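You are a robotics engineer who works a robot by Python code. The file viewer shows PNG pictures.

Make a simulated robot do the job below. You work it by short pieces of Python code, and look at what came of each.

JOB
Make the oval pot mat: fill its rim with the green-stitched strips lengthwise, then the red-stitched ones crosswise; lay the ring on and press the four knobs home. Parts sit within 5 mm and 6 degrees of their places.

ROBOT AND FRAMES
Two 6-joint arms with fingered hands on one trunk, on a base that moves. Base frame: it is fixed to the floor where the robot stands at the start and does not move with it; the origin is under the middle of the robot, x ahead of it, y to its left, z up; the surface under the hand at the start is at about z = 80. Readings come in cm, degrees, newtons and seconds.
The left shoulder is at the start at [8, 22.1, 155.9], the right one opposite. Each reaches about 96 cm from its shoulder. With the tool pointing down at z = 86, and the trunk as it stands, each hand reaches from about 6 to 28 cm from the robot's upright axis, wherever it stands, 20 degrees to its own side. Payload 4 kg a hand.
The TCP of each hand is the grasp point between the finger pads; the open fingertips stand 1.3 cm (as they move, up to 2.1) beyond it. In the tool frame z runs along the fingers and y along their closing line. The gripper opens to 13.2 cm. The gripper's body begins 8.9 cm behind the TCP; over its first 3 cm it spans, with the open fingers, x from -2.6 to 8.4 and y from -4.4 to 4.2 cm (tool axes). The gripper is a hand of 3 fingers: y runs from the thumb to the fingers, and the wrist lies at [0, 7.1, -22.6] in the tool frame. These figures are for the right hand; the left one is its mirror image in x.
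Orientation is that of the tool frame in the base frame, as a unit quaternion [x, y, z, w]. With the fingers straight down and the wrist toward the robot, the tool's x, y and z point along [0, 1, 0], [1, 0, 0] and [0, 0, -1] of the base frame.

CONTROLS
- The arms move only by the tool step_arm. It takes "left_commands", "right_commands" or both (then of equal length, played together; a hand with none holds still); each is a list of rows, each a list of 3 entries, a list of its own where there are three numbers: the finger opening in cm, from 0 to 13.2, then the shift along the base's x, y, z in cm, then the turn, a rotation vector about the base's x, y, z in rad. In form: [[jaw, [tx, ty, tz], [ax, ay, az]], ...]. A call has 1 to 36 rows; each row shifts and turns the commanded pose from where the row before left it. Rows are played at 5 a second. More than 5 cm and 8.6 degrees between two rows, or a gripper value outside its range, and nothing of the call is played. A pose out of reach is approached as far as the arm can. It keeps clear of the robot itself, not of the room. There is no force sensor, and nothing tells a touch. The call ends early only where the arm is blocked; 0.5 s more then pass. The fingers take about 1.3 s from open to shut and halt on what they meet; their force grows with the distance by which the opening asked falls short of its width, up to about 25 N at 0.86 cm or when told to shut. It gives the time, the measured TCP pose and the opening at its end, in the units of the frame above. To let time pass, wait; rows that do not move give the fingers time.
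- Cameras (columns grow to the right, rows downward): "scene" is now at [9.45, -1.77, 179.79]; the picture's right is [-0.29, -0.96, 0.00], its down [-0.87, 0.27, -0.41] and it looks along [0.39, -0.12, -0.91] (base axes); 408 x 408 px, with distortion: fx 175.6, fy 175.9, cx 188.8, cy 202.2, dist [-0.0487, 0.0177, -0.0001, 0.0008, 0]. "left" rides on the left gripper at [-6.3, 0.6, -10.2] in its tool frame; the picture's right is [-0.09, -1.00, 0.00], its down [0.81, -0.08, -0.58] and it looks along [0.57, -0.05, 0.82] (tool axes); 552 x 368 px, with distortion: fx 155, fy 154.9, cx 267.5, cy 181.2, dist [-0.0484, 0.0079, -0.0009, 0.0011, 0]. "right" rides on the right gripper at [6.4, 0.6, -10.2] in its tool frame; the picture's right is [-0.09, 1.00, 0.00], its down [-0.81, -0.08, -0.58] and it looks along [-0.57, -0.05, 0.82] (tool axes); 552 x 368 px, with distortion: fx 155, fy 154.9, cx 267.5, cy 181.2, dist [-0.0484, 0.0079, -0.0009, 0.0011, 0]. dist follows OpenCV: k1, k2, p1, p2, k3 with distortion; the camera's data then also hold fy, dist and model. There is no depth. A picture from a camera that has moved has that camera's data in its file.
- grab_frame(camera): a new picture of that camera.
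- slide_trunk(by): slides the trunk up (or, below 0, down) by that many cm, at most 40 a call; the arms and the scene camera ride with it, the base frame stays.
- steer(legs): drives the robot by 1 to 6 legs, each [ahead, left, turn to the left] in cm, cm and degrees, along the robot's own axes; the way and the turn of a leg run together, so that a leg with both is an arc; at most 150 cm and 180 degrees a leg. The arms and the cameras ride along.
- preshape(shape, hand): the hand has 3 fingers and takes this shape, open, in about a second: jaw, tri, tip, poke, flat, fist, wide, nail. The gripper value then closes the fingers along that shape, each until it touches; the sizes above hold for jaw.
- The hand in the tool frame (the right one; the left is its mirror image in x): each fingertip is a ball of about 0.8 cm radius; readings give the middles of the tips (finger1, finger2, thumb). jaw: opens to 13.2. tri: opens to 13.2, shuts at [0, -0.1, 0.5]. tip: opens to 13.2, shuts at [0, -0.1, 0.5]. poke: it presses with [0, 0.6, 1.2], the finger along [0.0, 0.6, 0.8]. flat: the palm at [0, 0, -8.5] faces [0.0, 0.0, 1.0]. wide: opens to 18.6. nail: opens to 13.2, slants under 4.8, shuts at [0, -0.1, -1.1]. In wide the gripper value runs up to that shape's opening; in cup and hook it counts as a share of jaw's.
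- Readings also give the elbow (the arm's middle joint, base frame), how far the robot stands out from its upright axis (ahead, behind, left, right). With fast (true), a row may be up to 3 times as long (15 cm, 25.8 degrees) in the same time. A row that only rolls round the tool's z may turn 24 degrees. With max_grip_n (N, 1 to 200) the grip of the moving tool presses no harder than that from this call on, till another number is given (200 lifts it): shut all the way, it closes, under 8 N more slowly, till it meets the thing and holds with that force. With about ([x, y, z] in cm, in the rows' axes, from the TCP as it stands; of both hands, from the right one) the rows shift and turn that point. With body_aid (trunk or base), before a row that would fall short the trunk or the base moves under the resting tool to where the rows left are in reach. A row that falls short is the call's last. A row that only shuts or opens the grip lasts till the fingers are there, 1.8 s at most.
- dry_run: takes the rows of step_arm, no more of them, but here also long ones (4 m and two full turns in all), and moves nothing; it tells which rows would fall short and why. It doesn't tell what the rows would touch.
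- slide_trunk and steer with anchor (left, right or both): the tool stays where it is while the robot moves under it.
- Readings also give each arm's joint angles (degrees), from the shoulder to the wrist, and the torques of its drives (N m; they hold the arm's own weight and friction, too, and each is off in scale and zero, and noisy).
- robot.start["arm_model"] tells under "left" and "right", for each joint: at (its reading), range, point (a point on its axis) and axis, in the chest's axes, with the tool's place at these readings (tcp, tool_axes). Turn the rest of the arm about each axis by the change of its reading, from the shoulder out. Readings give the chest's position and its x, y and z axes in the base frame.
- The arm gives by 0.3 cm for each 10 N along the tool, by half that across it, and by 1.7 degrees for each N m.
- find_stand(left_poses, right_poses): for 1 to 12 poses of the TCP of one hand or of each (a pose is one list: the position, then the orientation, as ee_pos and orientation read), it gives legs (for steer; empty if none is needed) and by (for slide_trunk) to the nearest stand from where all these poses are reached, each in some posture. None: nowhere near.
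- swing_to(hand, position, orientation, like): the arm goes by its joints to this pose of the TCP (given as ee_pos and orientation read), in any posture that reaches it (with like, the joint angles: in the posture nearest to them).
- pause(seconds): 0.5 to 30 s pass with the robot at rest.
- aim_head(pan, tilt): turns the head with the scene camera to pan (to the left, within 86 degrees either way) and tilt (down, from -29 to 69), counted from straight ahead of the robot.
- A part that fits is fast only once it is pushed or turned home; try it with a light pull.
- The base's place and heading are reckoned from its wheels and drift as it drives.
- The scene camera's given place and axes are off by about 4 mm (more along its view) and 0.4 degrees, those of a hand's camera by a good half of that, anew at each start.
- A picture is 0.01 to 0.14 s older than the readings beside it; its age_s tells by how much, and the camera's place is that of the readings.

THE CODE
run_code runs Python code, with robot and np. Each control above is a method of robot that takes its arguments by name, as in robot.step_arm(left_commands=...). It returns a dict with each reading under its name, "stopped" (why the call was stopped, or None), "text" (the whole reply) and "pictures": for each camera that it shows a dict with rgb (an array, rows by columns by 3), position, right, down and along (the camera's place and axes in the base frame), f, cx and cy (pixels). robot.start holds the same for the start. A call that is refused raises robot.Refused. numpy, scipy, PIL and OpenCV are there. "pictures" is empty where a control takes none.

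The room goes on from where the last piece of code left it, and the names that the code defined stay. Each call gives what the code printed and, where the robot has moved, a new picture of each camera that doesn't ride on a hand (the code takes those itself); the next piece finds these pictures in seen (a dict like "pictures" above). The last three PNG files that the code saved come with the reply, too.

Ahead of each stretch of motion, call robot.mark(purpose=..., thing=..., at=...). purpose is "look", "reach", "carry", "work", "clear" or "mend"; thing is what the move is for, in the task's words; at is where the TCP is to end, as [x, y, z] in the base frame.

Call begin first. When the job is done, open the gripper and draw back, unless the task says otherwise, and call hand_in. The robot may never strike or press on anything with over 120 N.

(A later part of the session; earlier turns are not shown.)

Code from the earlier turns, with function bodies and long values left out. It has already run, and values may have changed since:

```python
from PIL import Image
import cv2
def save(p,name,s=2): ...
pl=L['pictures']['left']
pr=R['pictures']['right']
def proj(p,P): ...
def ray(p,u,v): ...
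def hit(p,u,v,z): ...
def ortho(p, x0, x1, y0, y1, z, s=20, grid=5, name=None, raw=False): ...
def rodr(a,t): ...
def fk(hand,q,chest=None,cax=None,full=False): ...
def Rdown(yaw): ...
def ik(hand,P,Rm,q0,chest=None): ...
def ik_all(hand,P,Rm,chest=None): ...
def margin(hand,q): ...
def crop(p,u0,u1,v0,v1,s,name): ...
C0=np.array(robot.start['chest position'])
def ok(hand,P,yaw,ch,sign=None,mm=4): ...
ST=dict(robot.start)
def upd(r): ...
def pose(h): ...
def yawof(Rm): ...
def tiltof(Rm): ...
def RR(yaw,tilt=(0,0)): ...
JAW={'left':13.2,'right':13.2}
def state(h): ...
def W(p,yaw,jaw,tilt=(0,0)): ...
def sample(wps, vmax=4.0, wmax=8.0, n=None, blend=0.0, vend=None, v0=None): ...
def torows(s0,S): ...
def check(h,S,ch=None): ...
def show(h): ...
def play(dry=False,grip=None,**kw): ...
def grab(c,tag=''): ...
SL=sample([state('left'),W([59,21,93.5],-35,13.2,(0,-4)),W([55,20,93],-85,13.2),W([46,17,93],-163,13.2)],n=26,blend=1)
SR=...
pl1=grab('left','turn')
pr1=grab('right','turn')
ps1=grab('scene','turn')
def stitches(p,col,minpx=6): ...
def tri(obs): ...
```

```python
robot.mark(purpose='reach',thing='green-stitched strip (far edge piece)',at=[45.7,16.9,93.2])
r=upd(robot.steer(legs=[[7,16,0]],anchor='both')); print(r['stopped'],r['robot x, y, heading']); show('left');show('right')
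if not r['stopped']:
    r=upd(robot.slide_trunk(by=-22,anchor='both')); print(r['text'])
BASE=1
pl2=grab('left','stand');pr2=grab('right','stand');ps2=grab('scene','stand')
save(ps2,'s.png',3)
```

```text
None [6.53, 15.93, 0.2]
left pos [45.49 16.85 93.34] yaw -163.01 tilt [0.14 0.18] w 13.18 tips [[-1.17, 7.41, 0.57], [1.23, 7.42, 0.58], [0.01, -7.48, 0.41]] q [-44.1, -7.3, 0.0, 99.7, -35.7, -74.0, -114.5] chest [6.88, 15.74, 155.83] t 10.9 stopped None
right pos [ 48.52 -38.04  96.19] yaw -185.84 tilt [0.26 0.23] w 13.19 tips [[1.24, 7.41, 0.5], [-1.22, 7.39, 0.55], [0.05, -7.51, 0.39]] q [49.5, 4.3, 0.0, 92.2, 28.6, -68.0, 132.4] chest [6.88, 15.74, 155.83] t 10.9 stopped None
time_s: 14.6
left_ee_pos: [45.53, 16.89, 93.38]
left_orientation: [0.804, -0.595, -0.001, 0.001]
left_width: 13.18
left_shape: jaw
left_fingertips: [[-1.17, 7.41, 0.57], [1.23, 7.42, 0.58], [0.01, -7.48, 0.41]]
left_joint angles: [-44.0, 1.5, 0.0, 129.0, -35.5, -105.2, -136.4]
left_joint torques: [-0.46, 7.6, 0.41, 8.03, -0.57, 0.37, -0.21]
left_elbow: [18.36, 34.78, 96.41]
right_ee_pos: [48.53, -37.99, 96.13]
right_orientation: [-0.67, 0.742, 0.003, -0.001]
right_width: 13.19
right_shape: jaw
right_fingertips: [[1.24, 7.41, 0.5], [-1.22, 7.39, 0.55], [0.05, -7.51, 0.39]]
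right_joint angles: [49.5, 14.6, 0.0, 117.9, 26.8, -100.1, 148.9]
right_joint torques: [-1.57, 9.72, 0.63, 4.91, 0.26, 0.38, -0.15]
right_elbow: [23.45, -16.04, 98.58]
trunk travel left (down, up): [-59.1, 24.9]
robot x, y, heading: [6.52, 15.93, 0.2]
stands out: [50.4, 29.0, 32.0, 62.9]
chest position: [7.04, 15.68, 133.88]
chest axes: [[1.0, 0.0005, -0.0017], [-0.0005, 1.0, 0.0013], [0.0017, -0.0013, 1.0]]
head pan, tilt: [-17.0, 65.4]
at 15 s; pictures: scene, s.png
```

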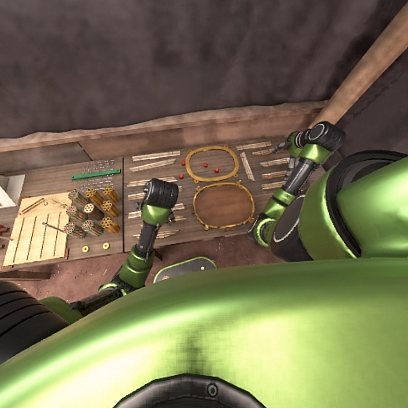

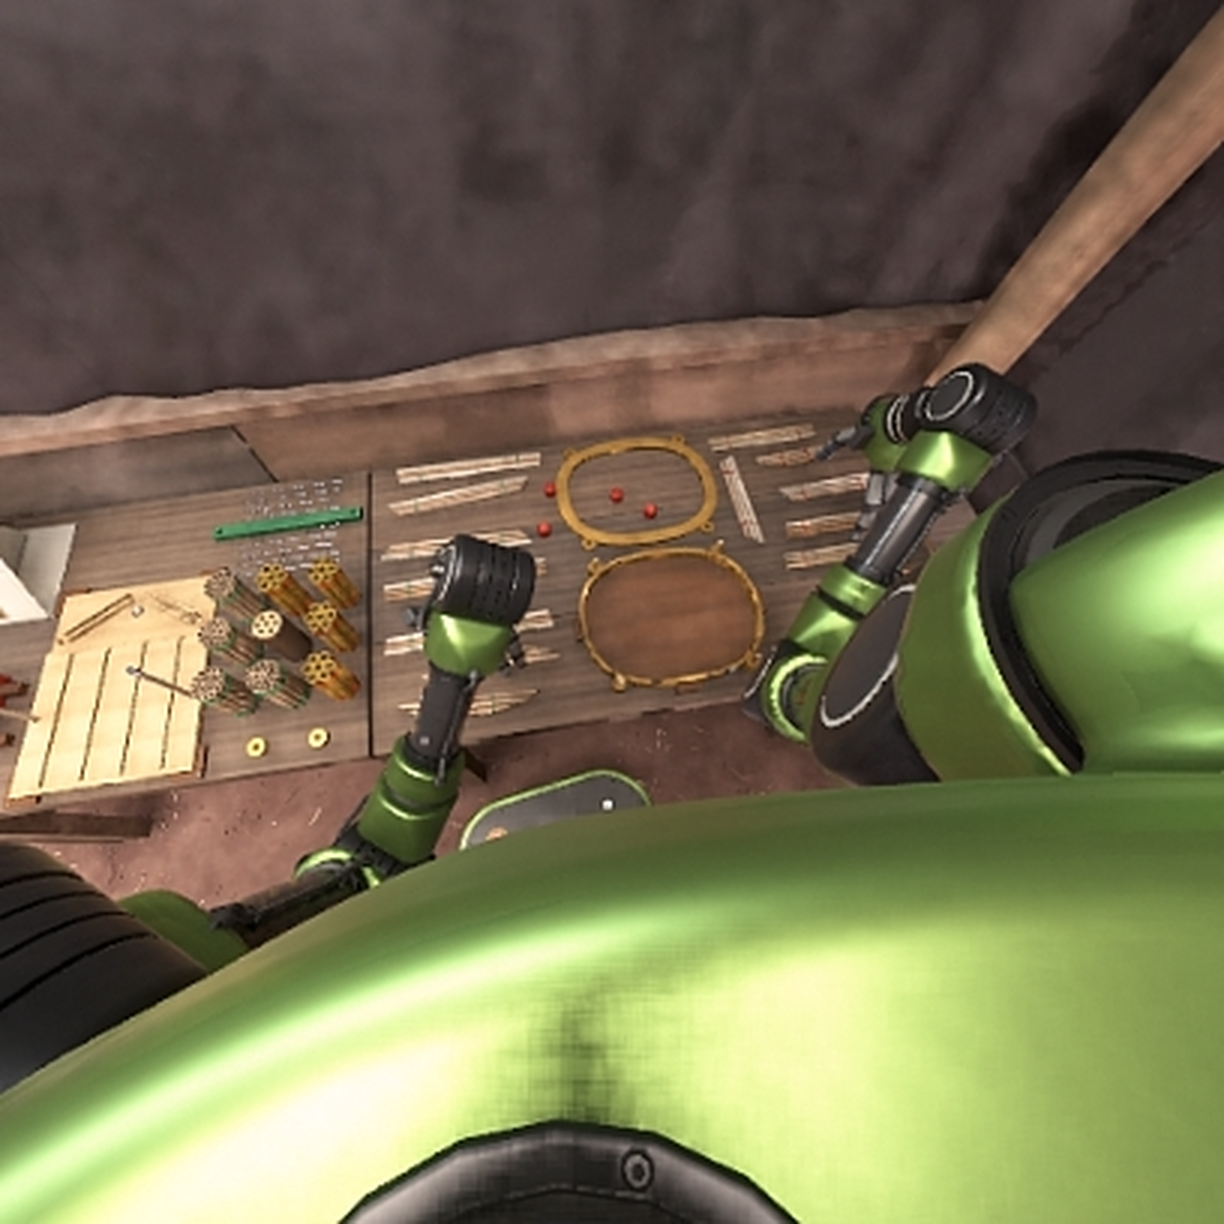

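```python
def reg(pa,pb,box,z,s=12):
    A=ortho(pa,*box,z,s,raw=True);B=ortho(pb,*box,z,s,raw=True)
    g=lambda I: cv2.GaussianBlur(cv2.cvtColor(I,cv2.COLOR_RGB2GRAY).astype(np.float32),(0,0),1.5)
    M=np.eye(2,3,dtype=np.float32); mask=((B.sum(-1)>0)&(A.sum(-1)>0)).astype(np.uint8); mask=cv2.erode(mask,np.ones((25,25),np.uint8))
    cc,M=cv2.findTransformECC(g(A),g(B),M,cv2.MOTION_EUCLIDEAN,(3,100,1e-6),mask,1)
    c=np.array([A.shape[1]/2,A.shape[0]/2,1]); d=M@c-c[:2]
    return round(cc,3),np.round([-d[1]/s,-d[0]/s],2),round(-np.degrees(np.arctan2(M[1,0],M[0,0])),2)
print(reg(pl1,pl2,(38,58,5,28),80.8)); print(reg(pr1,pr2,(38,62,-50,-28),80.8))
St=[hit(pl2,u,v,80.9) for u,v,n in stitches(pl2,'g',8)]; print(np.round(St,2))
```

```text
(0.976, array([-0.17,  0.02]), np.float32(0.08))
(0.954, array([-0.04, -0.19]), np.float32(-0.0))
[[  29.73   24.1    80.9 ]
 [  39.23   25.89   80.9 ]
 [  49.61   25.01   80.9 ]
 [  38.06   18.99   80.9 ]
 [  60.21   27.68   80.9 ]
 [  45.18   21.     80.9 ]
 [  67.26   26.24   80.9 ]
 [  44.18   14.07   80.9 ]
 [  76.34   23.52   80.9 ]
 [  48.4    10.97   80.9 ]
 [  34.72    4.19   80.9 ]
 [  50.01   10.8    80.9 ]
 [  63.47   15.34   80.9 ]
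 [  82.97   21.63   80.9 ]
 [  79.95    2.24   80.9 ]
 [  81.26  -10.01   80.9 ]
 [  96.74  -19.83   80.9 ]
 [  -5.88  -67.91   80.9 ]
 [  88.49  -22.08   80.9 ]
 [-189.64 -476.14   80.9 ]]
at 15 s; pictures: none, as the robot has not moved
```

```python
robot.mark(purpose='reach',thing='green-stitched strip (far edge piece)',at=[44.7,17.55,81.6])
S=sample([state('left'),W([44.7,17.55,86],-187.7,4.4)],n=6)
check('left',S); play(left=S)
p3=grab('left','hoverG2'); save(p3,'l.png',3); ortho(p3,33,57,2,32,80.8,40,grid=2,name='r.png');
```

```text
left margin 12 elbow min 126 q5 -103..-82 q6 -152..-138 maxstep 5
left pos [44.86 17.62 85.97] yaw -187.54 tilt [0.09 0.08] w 4.82 tips [[-1.15, 3.2, 0.54], [1.17, 3.2, 0.53], [-0.02, -3.26, 0.38]] q [-40.5, -9.1, 0.0, 126.1, -20.7, -82.3, -150.9] chest [7.01, 15.71, 133.88] t 16.5 stopped None
at 16 s; pictures: scene, l.png, r.png
```

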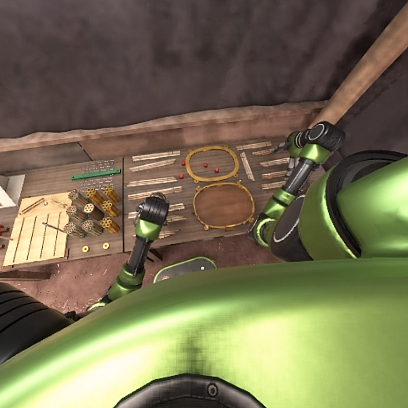

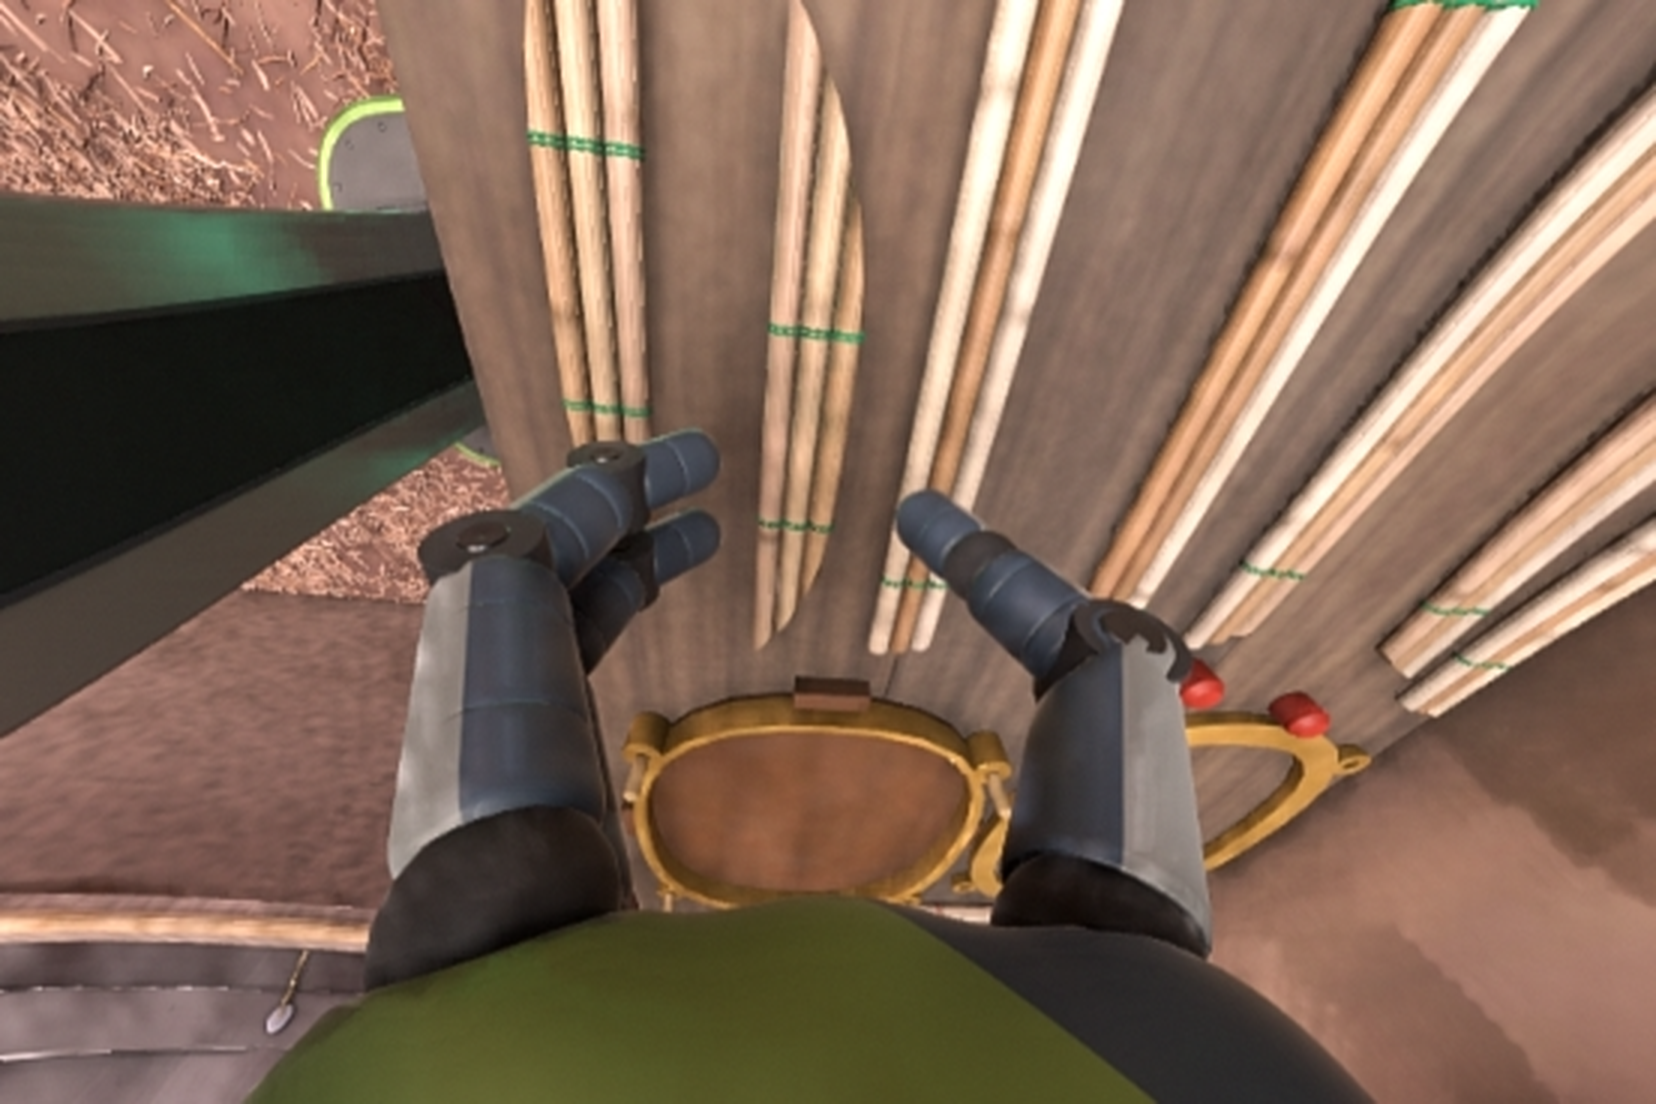

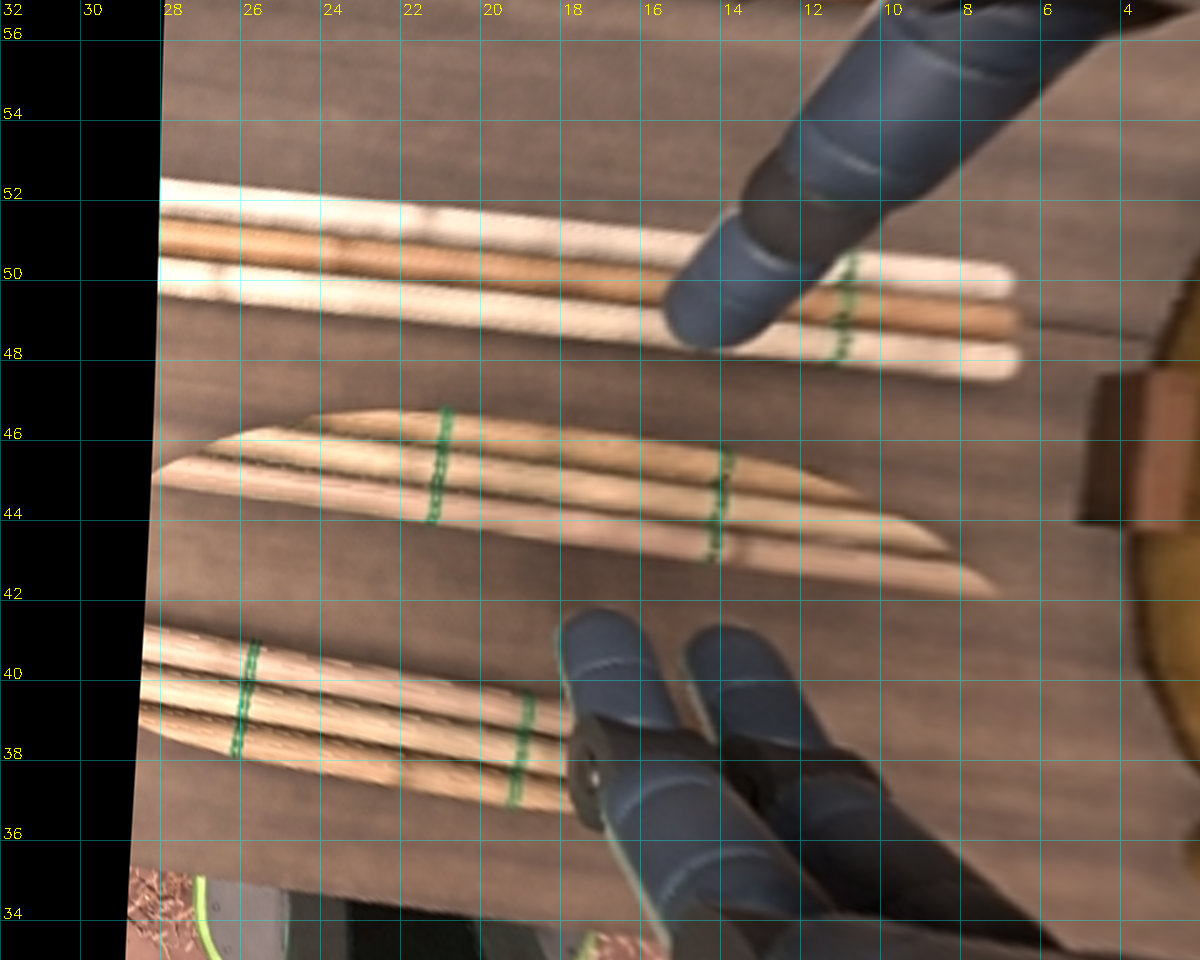

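```python
def drawtips(p,s=6,box=(200,350,120,220),name=None):
    im=crop(p,*box,s,None).copy(); P,Rm=p['ee']
    for t in p['tips']:
        c=P+Rm@np.array(t); d=c-p['position']; d/=np.linalg.norm(d); a=np.cross(d,[0,0,1]);a/=np.linalg.norm(a);b=np.cross(d,a)
        th=np.linspace(0,2*np.pi,40); uv=proj(p,c+0.8*(np.outer(np.cos(th),a)+np.outer(np.sin(th),b)))
        for u,v in uv: cv2.circle(im,(int((u+.5-box[0])*s),int((v+.5-box[2])*s)),1,(255,255,0),-1)
    if name: Image.fromarray(im).save(name)
    return im
r=robot.dry_run(left_commands=[[4.4,[0,0,0],[0,0,0]]]); print(r['text'])
drawtips(p3,8,(200,350,120,220),'l.png'); drawtips(pl2,6,(130,400,120,220),'r.png')
for p in (pl1,pl2,p3,pr1,pr2):
    P,Rm=p['ee']; print((Rm.T@(p['position']-P)).round(3),(Rm.T@p['along']).round(4),(Rm.T@p['right']).round(4))
def seam(p): pass
a,b=pl2,p3
A=[(u,v,hit(a,u,v,81)) for u,v,n in stitches(a,'g',6)];B=[(u,v,hit(b,u,v,81)) for u,v,n in stitches(b,'g',6)]
for u,v,X in A:
    for u2,v2,Y in B:
        if np.linalg.norm(X-Y)<1.0:
            T,e=tri([(a,u,v),(b,u2,v2)]); print(X[:2].round(2),Y[:2].round(2),T.round(2),e)
```

```text
every row is in reach
left fingertips at the last pose, as now bent (base frame): [[41.7, 19.2, 85.3], [41.4, 16.8, 85.3], [47.9, 17.1, 85.4]]
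[ -6.264   0.562 -10.206] [ 0.571  -0.0518  0.8192] [-0.0916 -0.9959  0.0011]
[ -6.215   0.744 -10.075] [ 0.5718 -0.0522  0.8188] [-0.0932 -0.9956  0.0017]
[ -6.156   0.627 -10.131] [ 0.5713 -0.0544  0.8189] [-0.0918 -0.9958 -0.0022]
[  6.317   0.438 -10.274] [-0.5719 -0.0533  0.8186] [-9.170e-02  9.958e-01  9.000e-04]
[  6.437   0.444 -10.224] [-0.5722 -0.0562  0.8181] [-0.0921  0.9957  0.004 ]
[39.25 25.88] [39.59 25.87] [38.94 26.13 79.21] [array([-0. ,  0.1]), array([-0.1, -0.2])]
[49.59 25.  ] [49.79 25.03] [48.65 24.69 84.44] [array([ 0.8, -0.3]), array([-1.3,  1.2])]
[38.08 19.01] [38.38 19.02] [37.92 18.79 80.07] [array([0.2, 0.7]), array([-0.6, -0.6])]
[45.17 21.01] [45.43 21.02] [45.36 20.88 79.92] [array([0.4, 0.7]), array([-0.9, -0.6])]
[44.18 14.11] [44.13 14.19] [44.15 14.06 80.83] [array([-0.2, -0.2]), array([0.3, 0.1])]
[48.38 11.03] [48.34 11.15] [48.44 10.84 80.64] [array([-0.1, -0.1]), array([0.2, 0. ])]
[49.98 10.85] [50.08 10.94] [50.13 10.68 80.69] [array([0.3, 0.1]), array([-0.4, -0. ])]
at 16 s; pictures: scene, l.png, r.png
```

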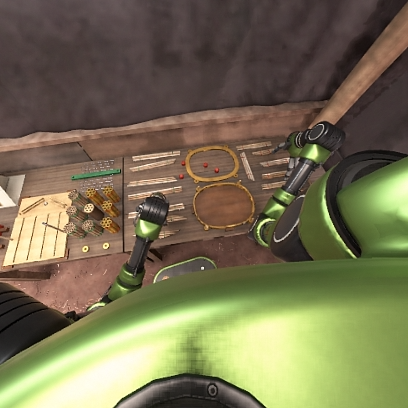

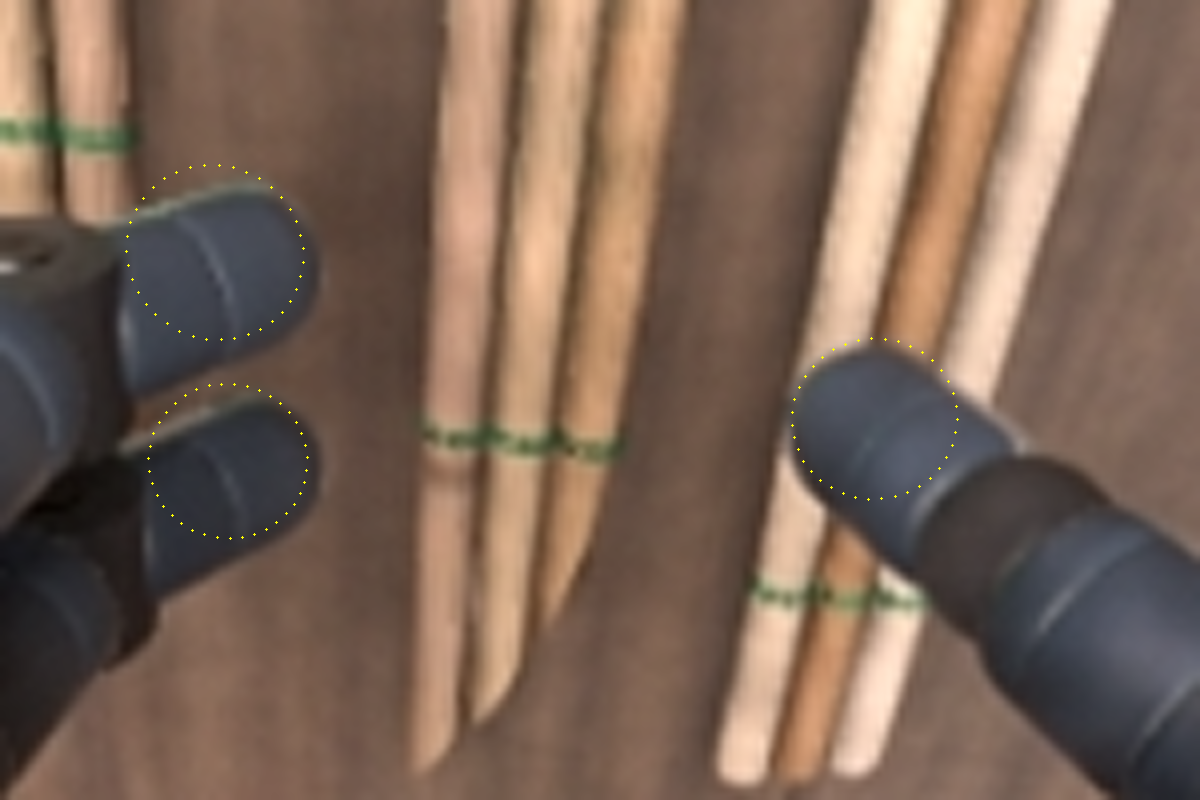

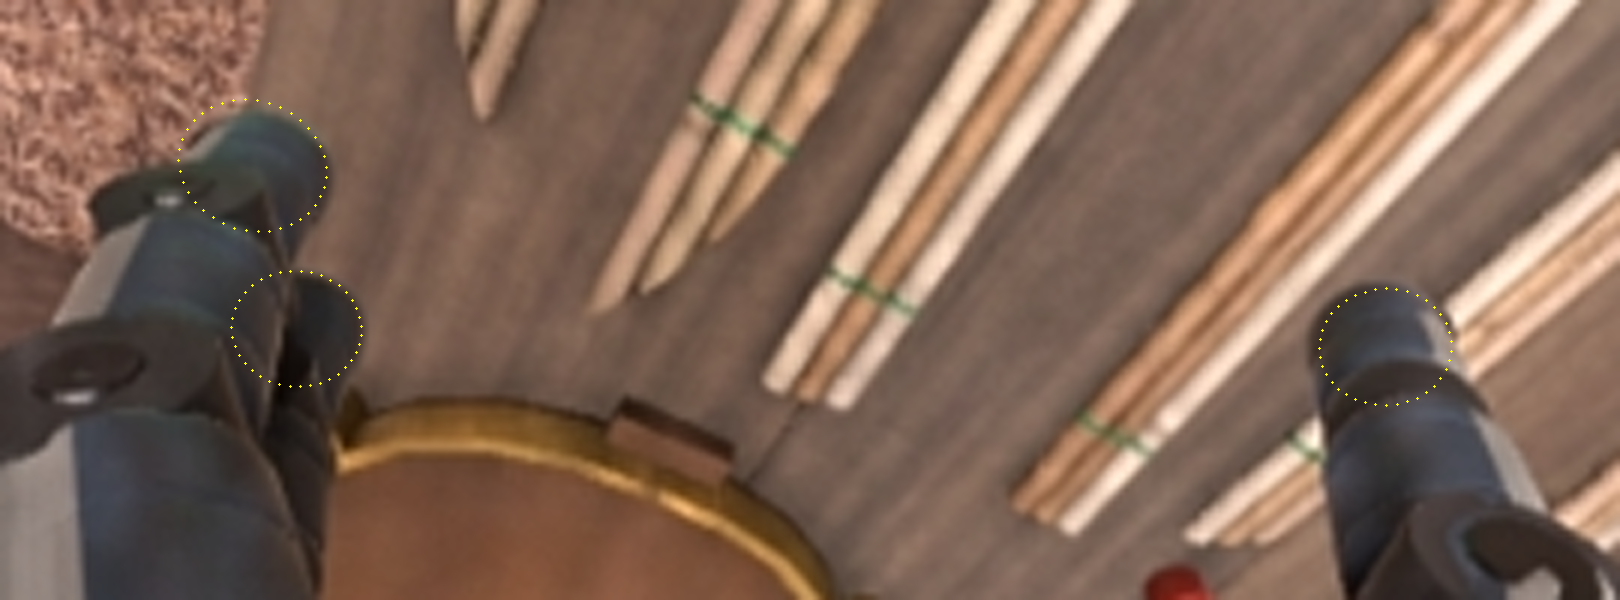

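```python
MOUNT={'left':np.array([-6.3,0.6,-10.2]),'right':np.array([6.4,0.6,-10.2])}
CMD={'left':state('left'),'right':state('right')}
CMD['left'][:4]=[44.86,17.55,86.0,-187.6]; CMD['left'][4:6]=0.05
def play(dry=False,grip=None,**kw):
    args={h+'_commands':torows(CMD[h],S) for h,S in kw.items()}
    if dry:
        for h,S in kw.items(): check(h,S)
        r=robot.dry_run(**args); print(r['text']); return r
    if grip is not None: args['max_grip_n']=grip
    r=upd(robot.step_arm(**args))
    for h,S in kw.items():
        JAW[h]=float(S[-1][6]); CMD[h]=np.array(S[-1],float); show(h); print('   err',(state(h)-CMD[h])[:6].round(2),'tq',ST[h+'_joint torques'])
    if r['stopped']: print(r['text'])
    return r
def lev(yaw,a=2.0):
    # lean that lowers the thumb
    t=Rdown(yaw)[:,0]; return -a*t[:2]*1.0
def tipz(s,tips): return [round(float((s[:3]+RR(s[3],s[4:6])@np.array(t))[2]),2) for t in tips]
g=W([44.86,17.5,81.32],-187.6,4.4,lev(-187.6)); print(g,tipz(g,ST['left_fingertips']))
```

```text
[  44.86         17.5          81.32       -187.6           0.26451278
    1.98243108    4.4       ] [80.89, 80.9, 80.83]
at 16 s; pictures: none, as the robot has not moved
```

```python
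robot.mark(purpose='reach',thing='green-stitched strip (far edge piece)',at=[44.86,17.5,81.3])
g=W([44.86,17.5,81.28],-187.6,4.4,lev(-187.6))
S=sample([CMD['left'],g],n=4)
c=g.copy();c[6]=0
play(left=np.vstack([S,g,c]),grip=10)
p4=grab('left','gripG2'); save(p4,'l.png',3); drawtips(p4,8,(200,350,120,220),'r.png')
def camtcp(p):
    h=p['cam']; return p['position']-p['ee'][1]@MOUNT[h]
print(camtcp(p3),camtcp(p4))
```

```text
left pos [44.86 17.23 81.47] yaw -187.54 tilt [0.16 1.21] w 1.97 tips [[-1.17, 1.17, 0.51], [1.22, 0.96, 0.58], [-0.02, -2.3, 0.23]] q [-39.8, -10.1, 0.0, 119.6, -20.1, -76.1, -148.9] chest [6.99, 15.69, 133.88] t 19.9 stopped None
   err [ 0.   -0.27  0.19  0.06 -0.1  -0.77] tq [0.35, 1.47, 0.87, 3.72, 0.05, -1.24, -0.15]
[44.81447426 17.4811007  85.90081263] [44.85283499 17.35439185 81.47944852]
at 20 s; pictures: scene, l.png, r.png
```

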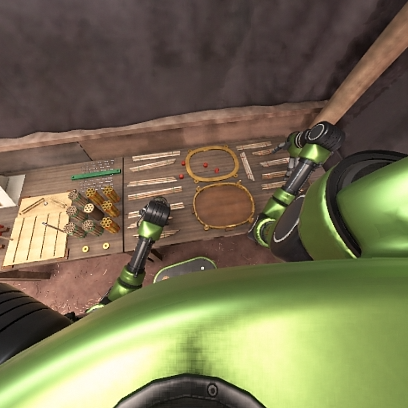

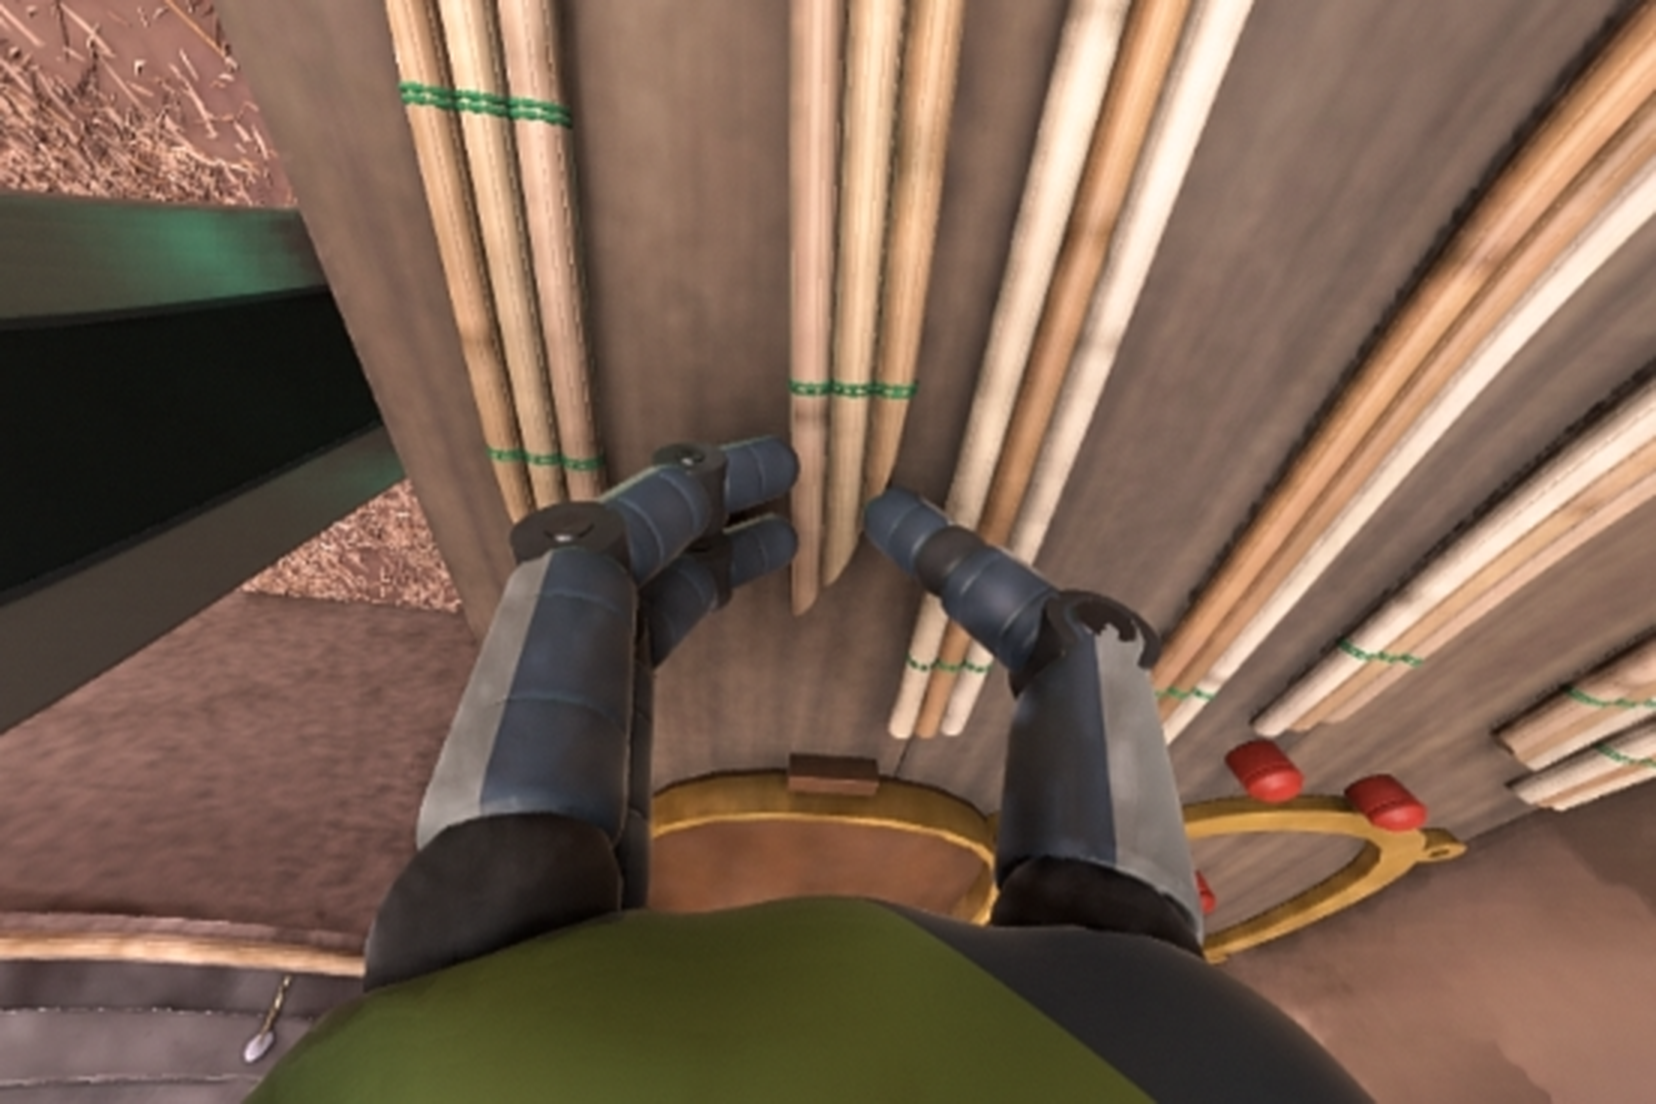

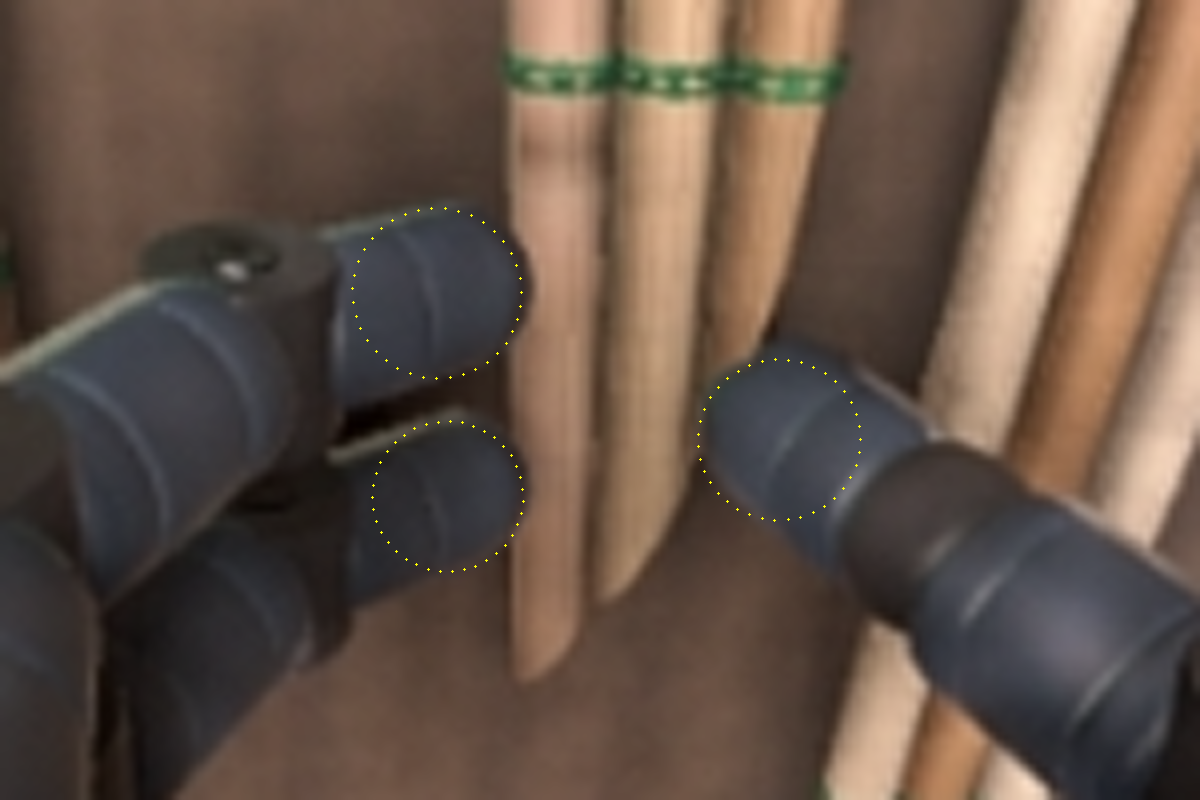

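```python
ortho(p4,33,57,2,32,80.9,40,grid=2,name='r.png');
ps3=grab('scene','gripG2'); crop(ps3,60,280,130,260,6,'s.png')
pr3=grab('right','gripG2'); crop(pr3,230,370,230,310,10,'l.png');
p5=grab('left','gripG2b'); print(p5['position'],p4['position'], np.abs(p5['rgb'].astype(int)-p4['rgb']).mean())
```

```text
[45.3  23.65 91.69] [45.3  23.65 91.69] 1.198817540957782
at 20 s; pictures: r.png, s.png, l.png
```

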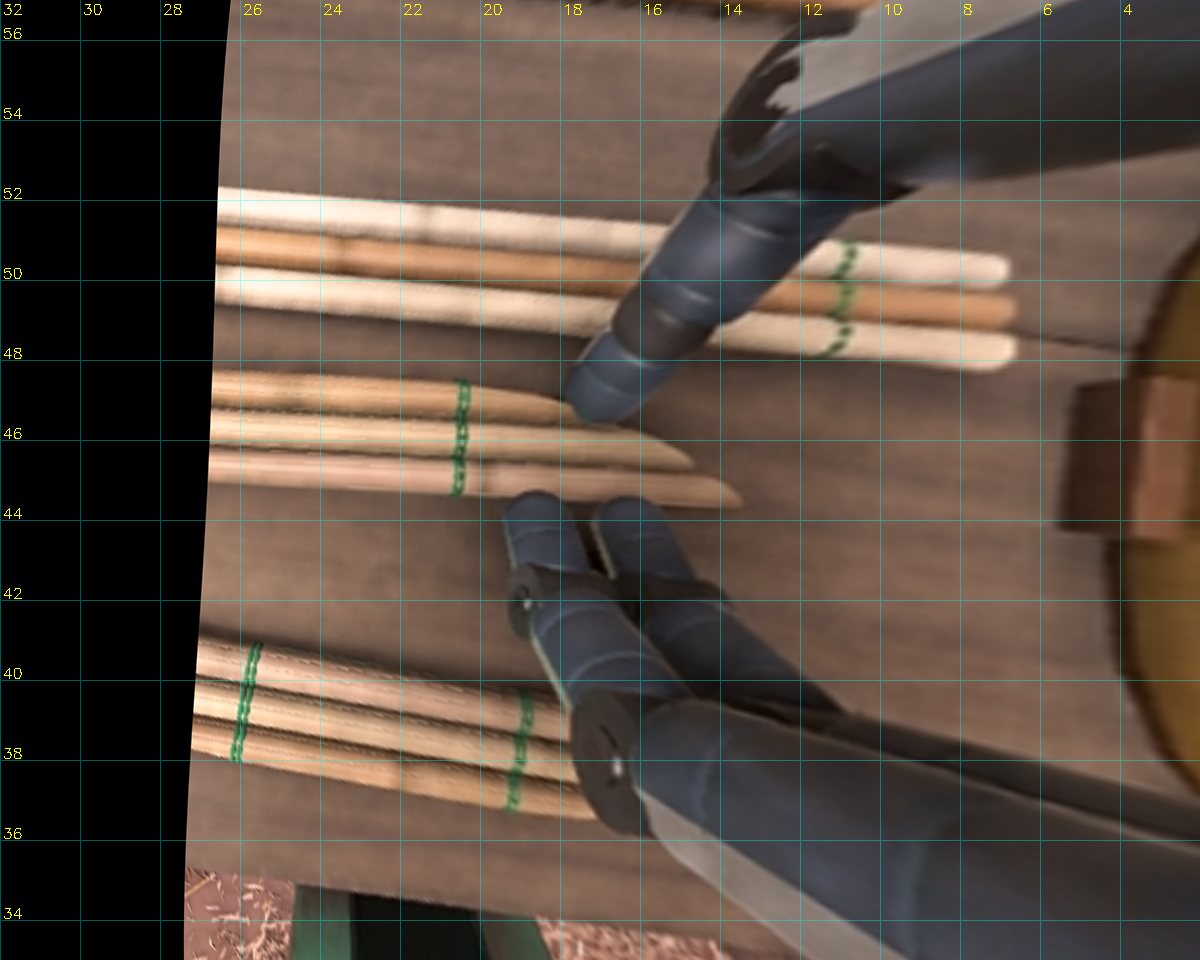

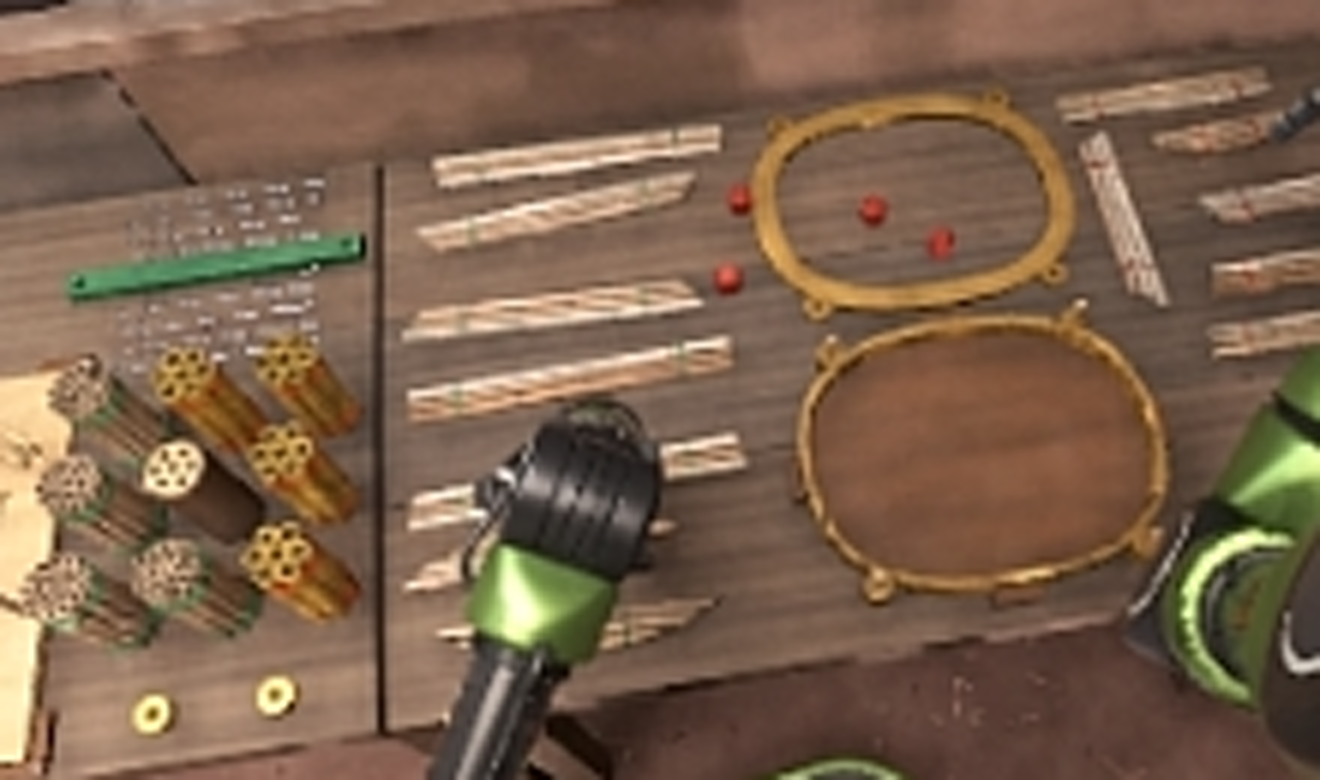

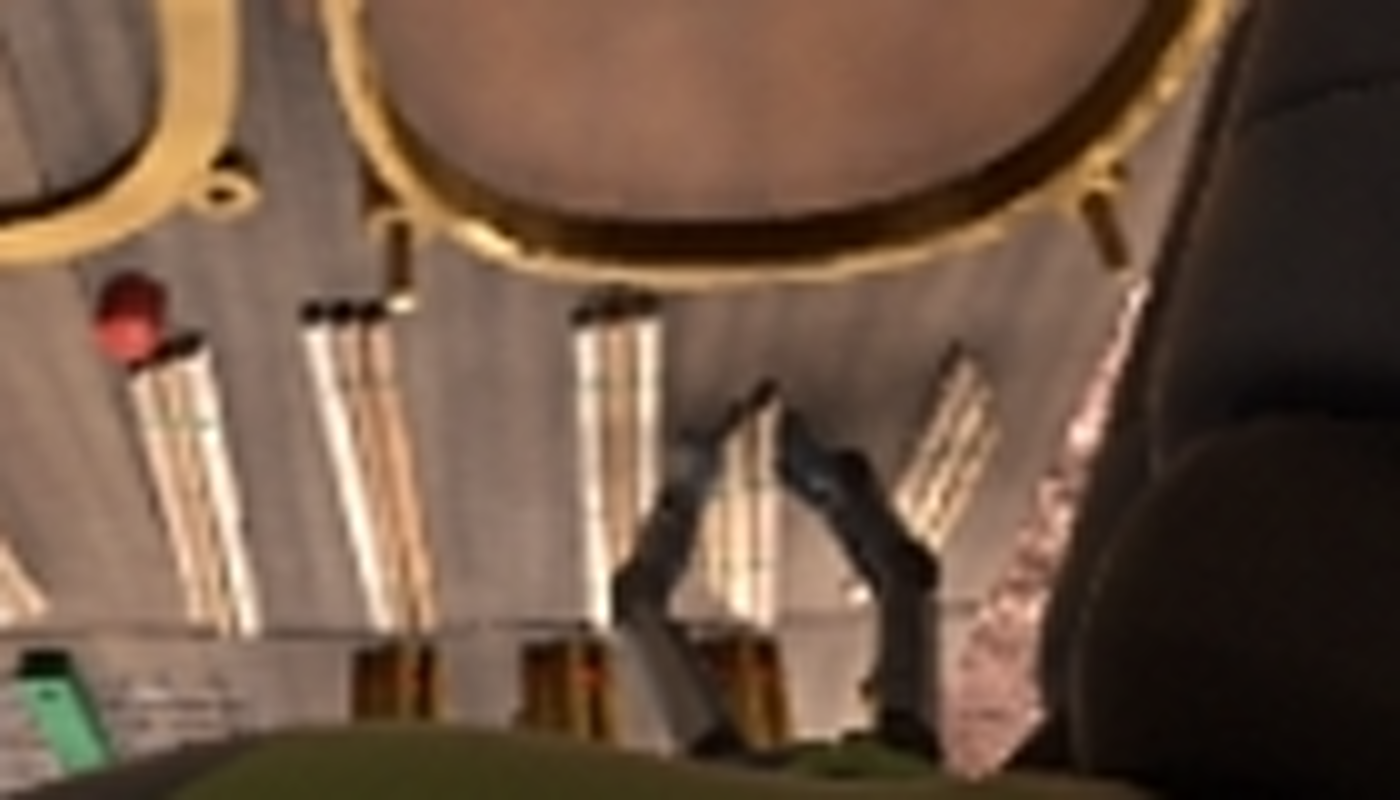

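```python
robot.mark(purpose='mend',thing='green-stitched strip (far edge piece)',at=[46.1,23.9,81.6])
a=CMD['left'].copy(); a[2]=81.6; a[4:6]=0; a[6]=3.8
b=a.copy(); b[2]=82.8
g=W([46.15,23.9,81.6],-182.8,3.8); h=g.copy(); h[2]=82.9
S=np.vstack([a,a,sample([a,b,h,g],vmax=2.5,blend=1.0)])
check('left',S); play(left=S)
p6=grab('left','reG2'); save(p6,'l.png',3); ortho(p6,36,56,10,36,80.7,45,grid=2,name='r.png'); print(camtcp(p6))
```

```text
left margin 17 elbow min 120 q5 -77..-73 q6 -155..-149 maxstep 4
left pos [46.04 23.89 81.33] yaw -182.92 tilt [0.25 0.07] w 4.01 tips [[-1.24, 2.77, 0.51], [1.2, 2.72, 0.53], [0.04, -2.77, 0.41]] q [-29.7, -14.7, 0.0, 123.2, -17.8, -72.6, -153.5] chest [6.99, 15.72, 133.88] t 22.0 stopped None
   err [-0.11 -0.01 -0.27 -0.12  0.25  0.07] tq [-0.35, 3.43, 0.19, 8.53, -0.48, 0.43, -0.14]
[46.10530398 23.89130902 81.47270058]
at 22 s; pictures: scene, l.png, r.png
```

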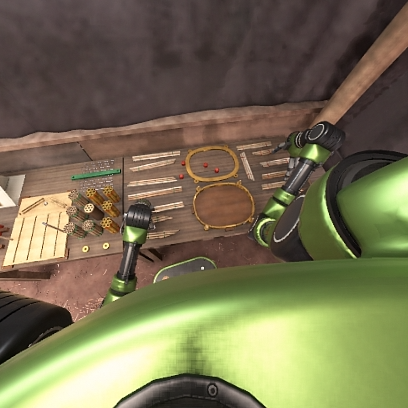

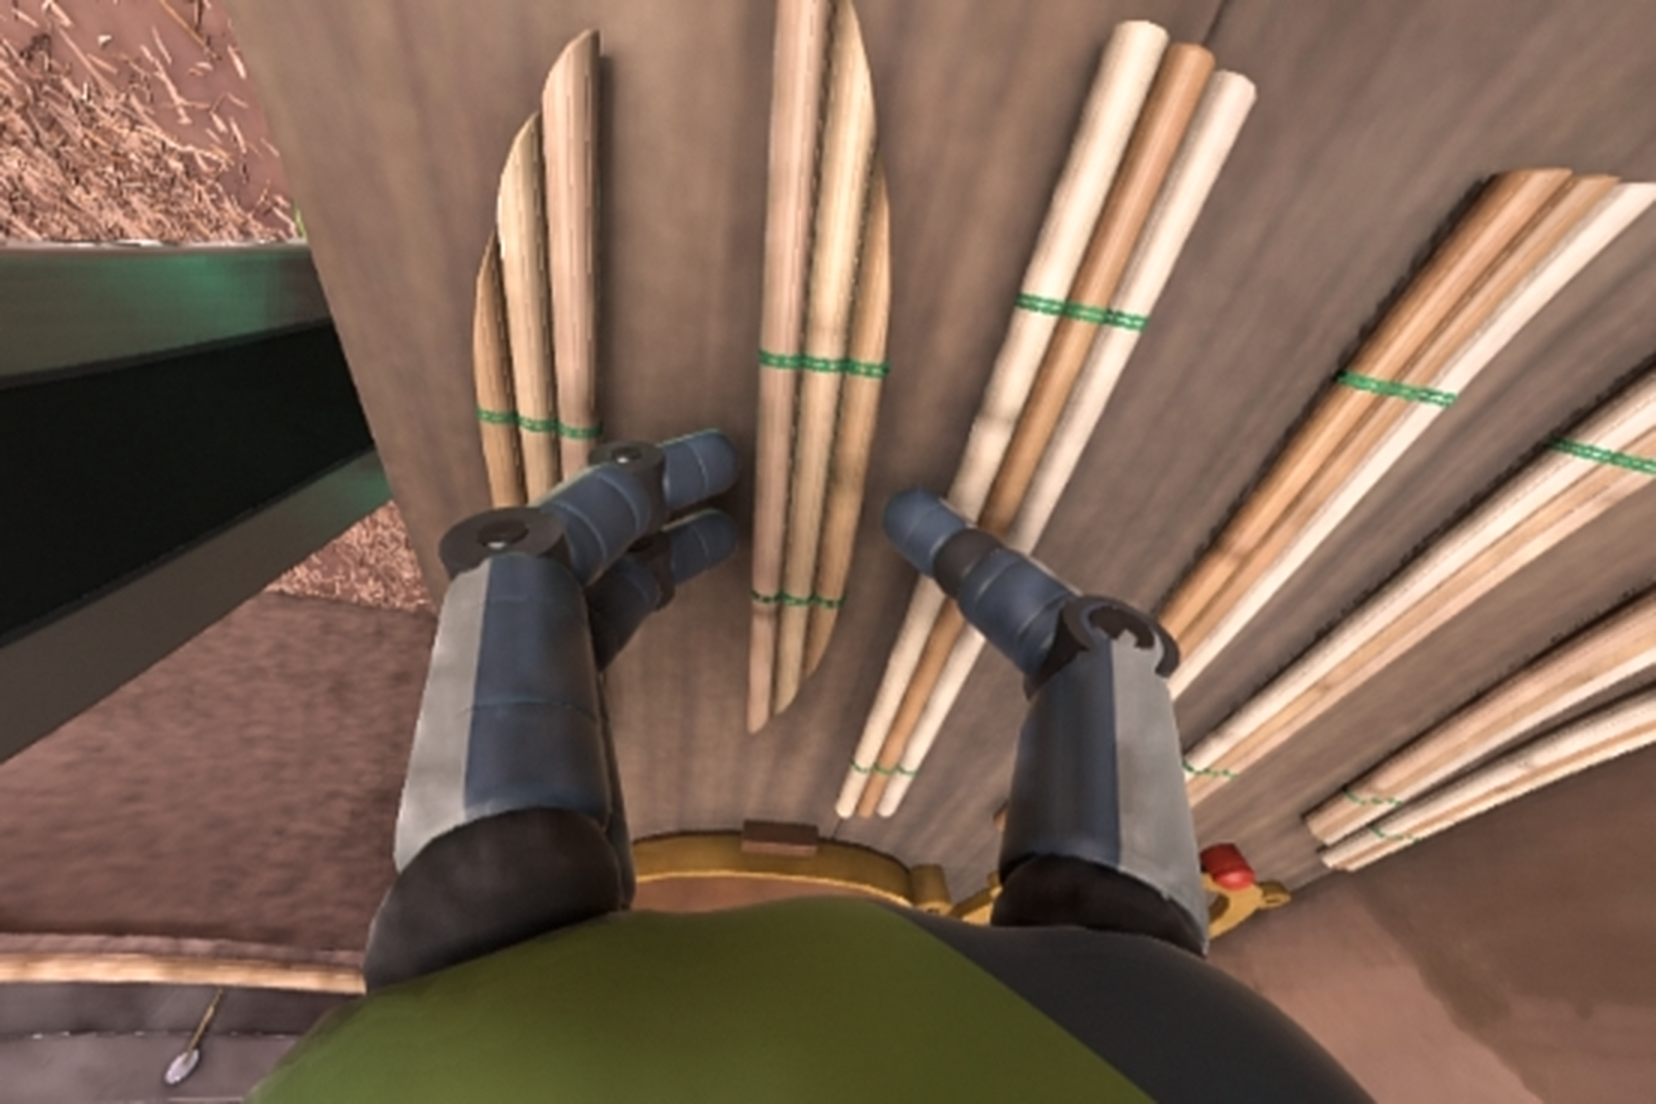

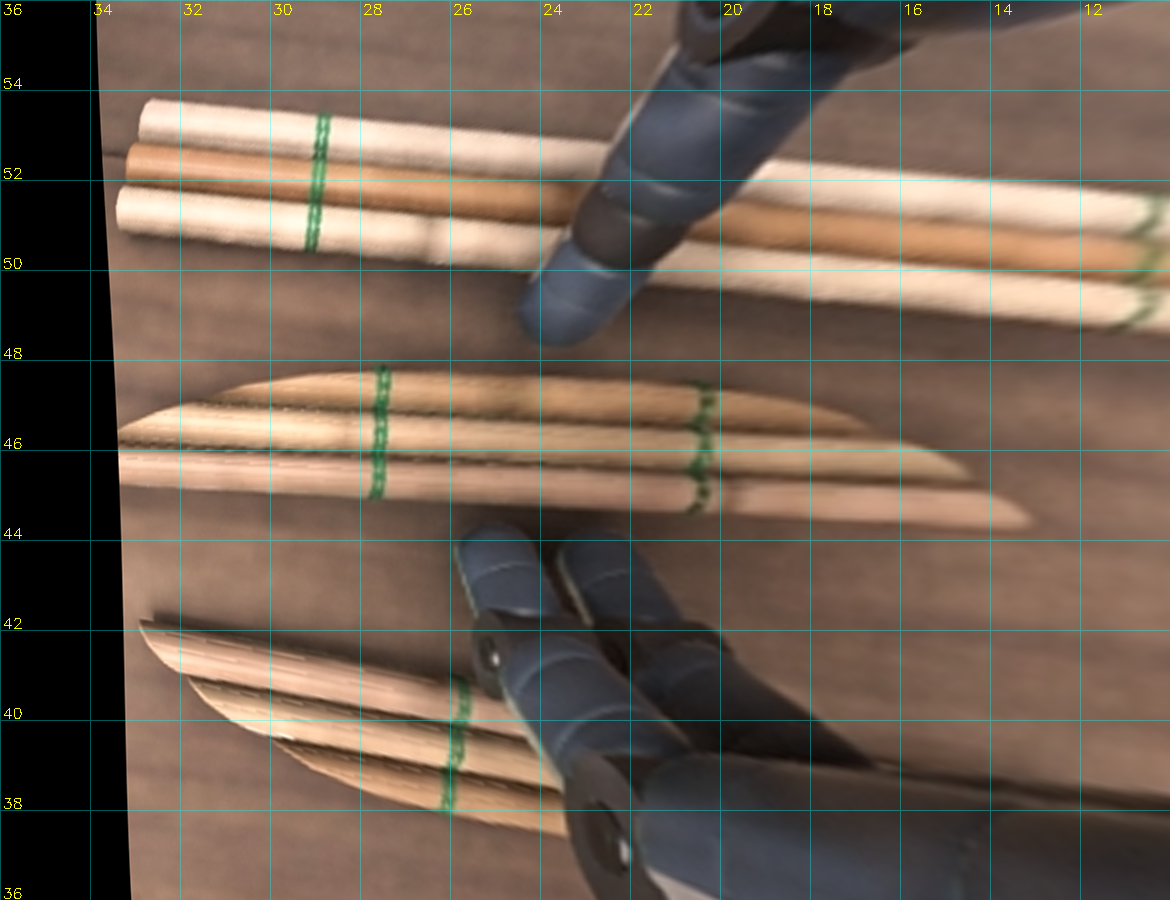

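```python
c=CMD['left'].copy(); c[6]=2.2
play(left=np.array([c]),grip=5)
p7=grab('left','gripG2'); save(p7,'l.png',3); ortho(p7,36,56,10,36,80.7,45,grid=2,name='r.png'); print(camtcp(p7))
```

```text
left pos [46.03 23.88 81.36] yaw -182.92 tilt [ 0.24 -0.09] w 2.82 tips [[-1.2, 2.09, 0.51], [1.21, 2.21, 0.54], [-0.08, -2.25, 0.31]] q [-29.7, -14.7, 0.0, 123.3, -17.9, -72.6, -153.5] chest [6.86, 15.77, 133.96] t 22.9 stopped None
   err [-0.12 -0.02 -0.24 -0.12  0.24 -0.09] tq [-0.02, 2.83, 0.1, 9.07, -0.46, 0.43, -0.15]
[46.11417724 23.88057128 81.51394335]
at 23 s; pictures: scene, l.png, r.png
```

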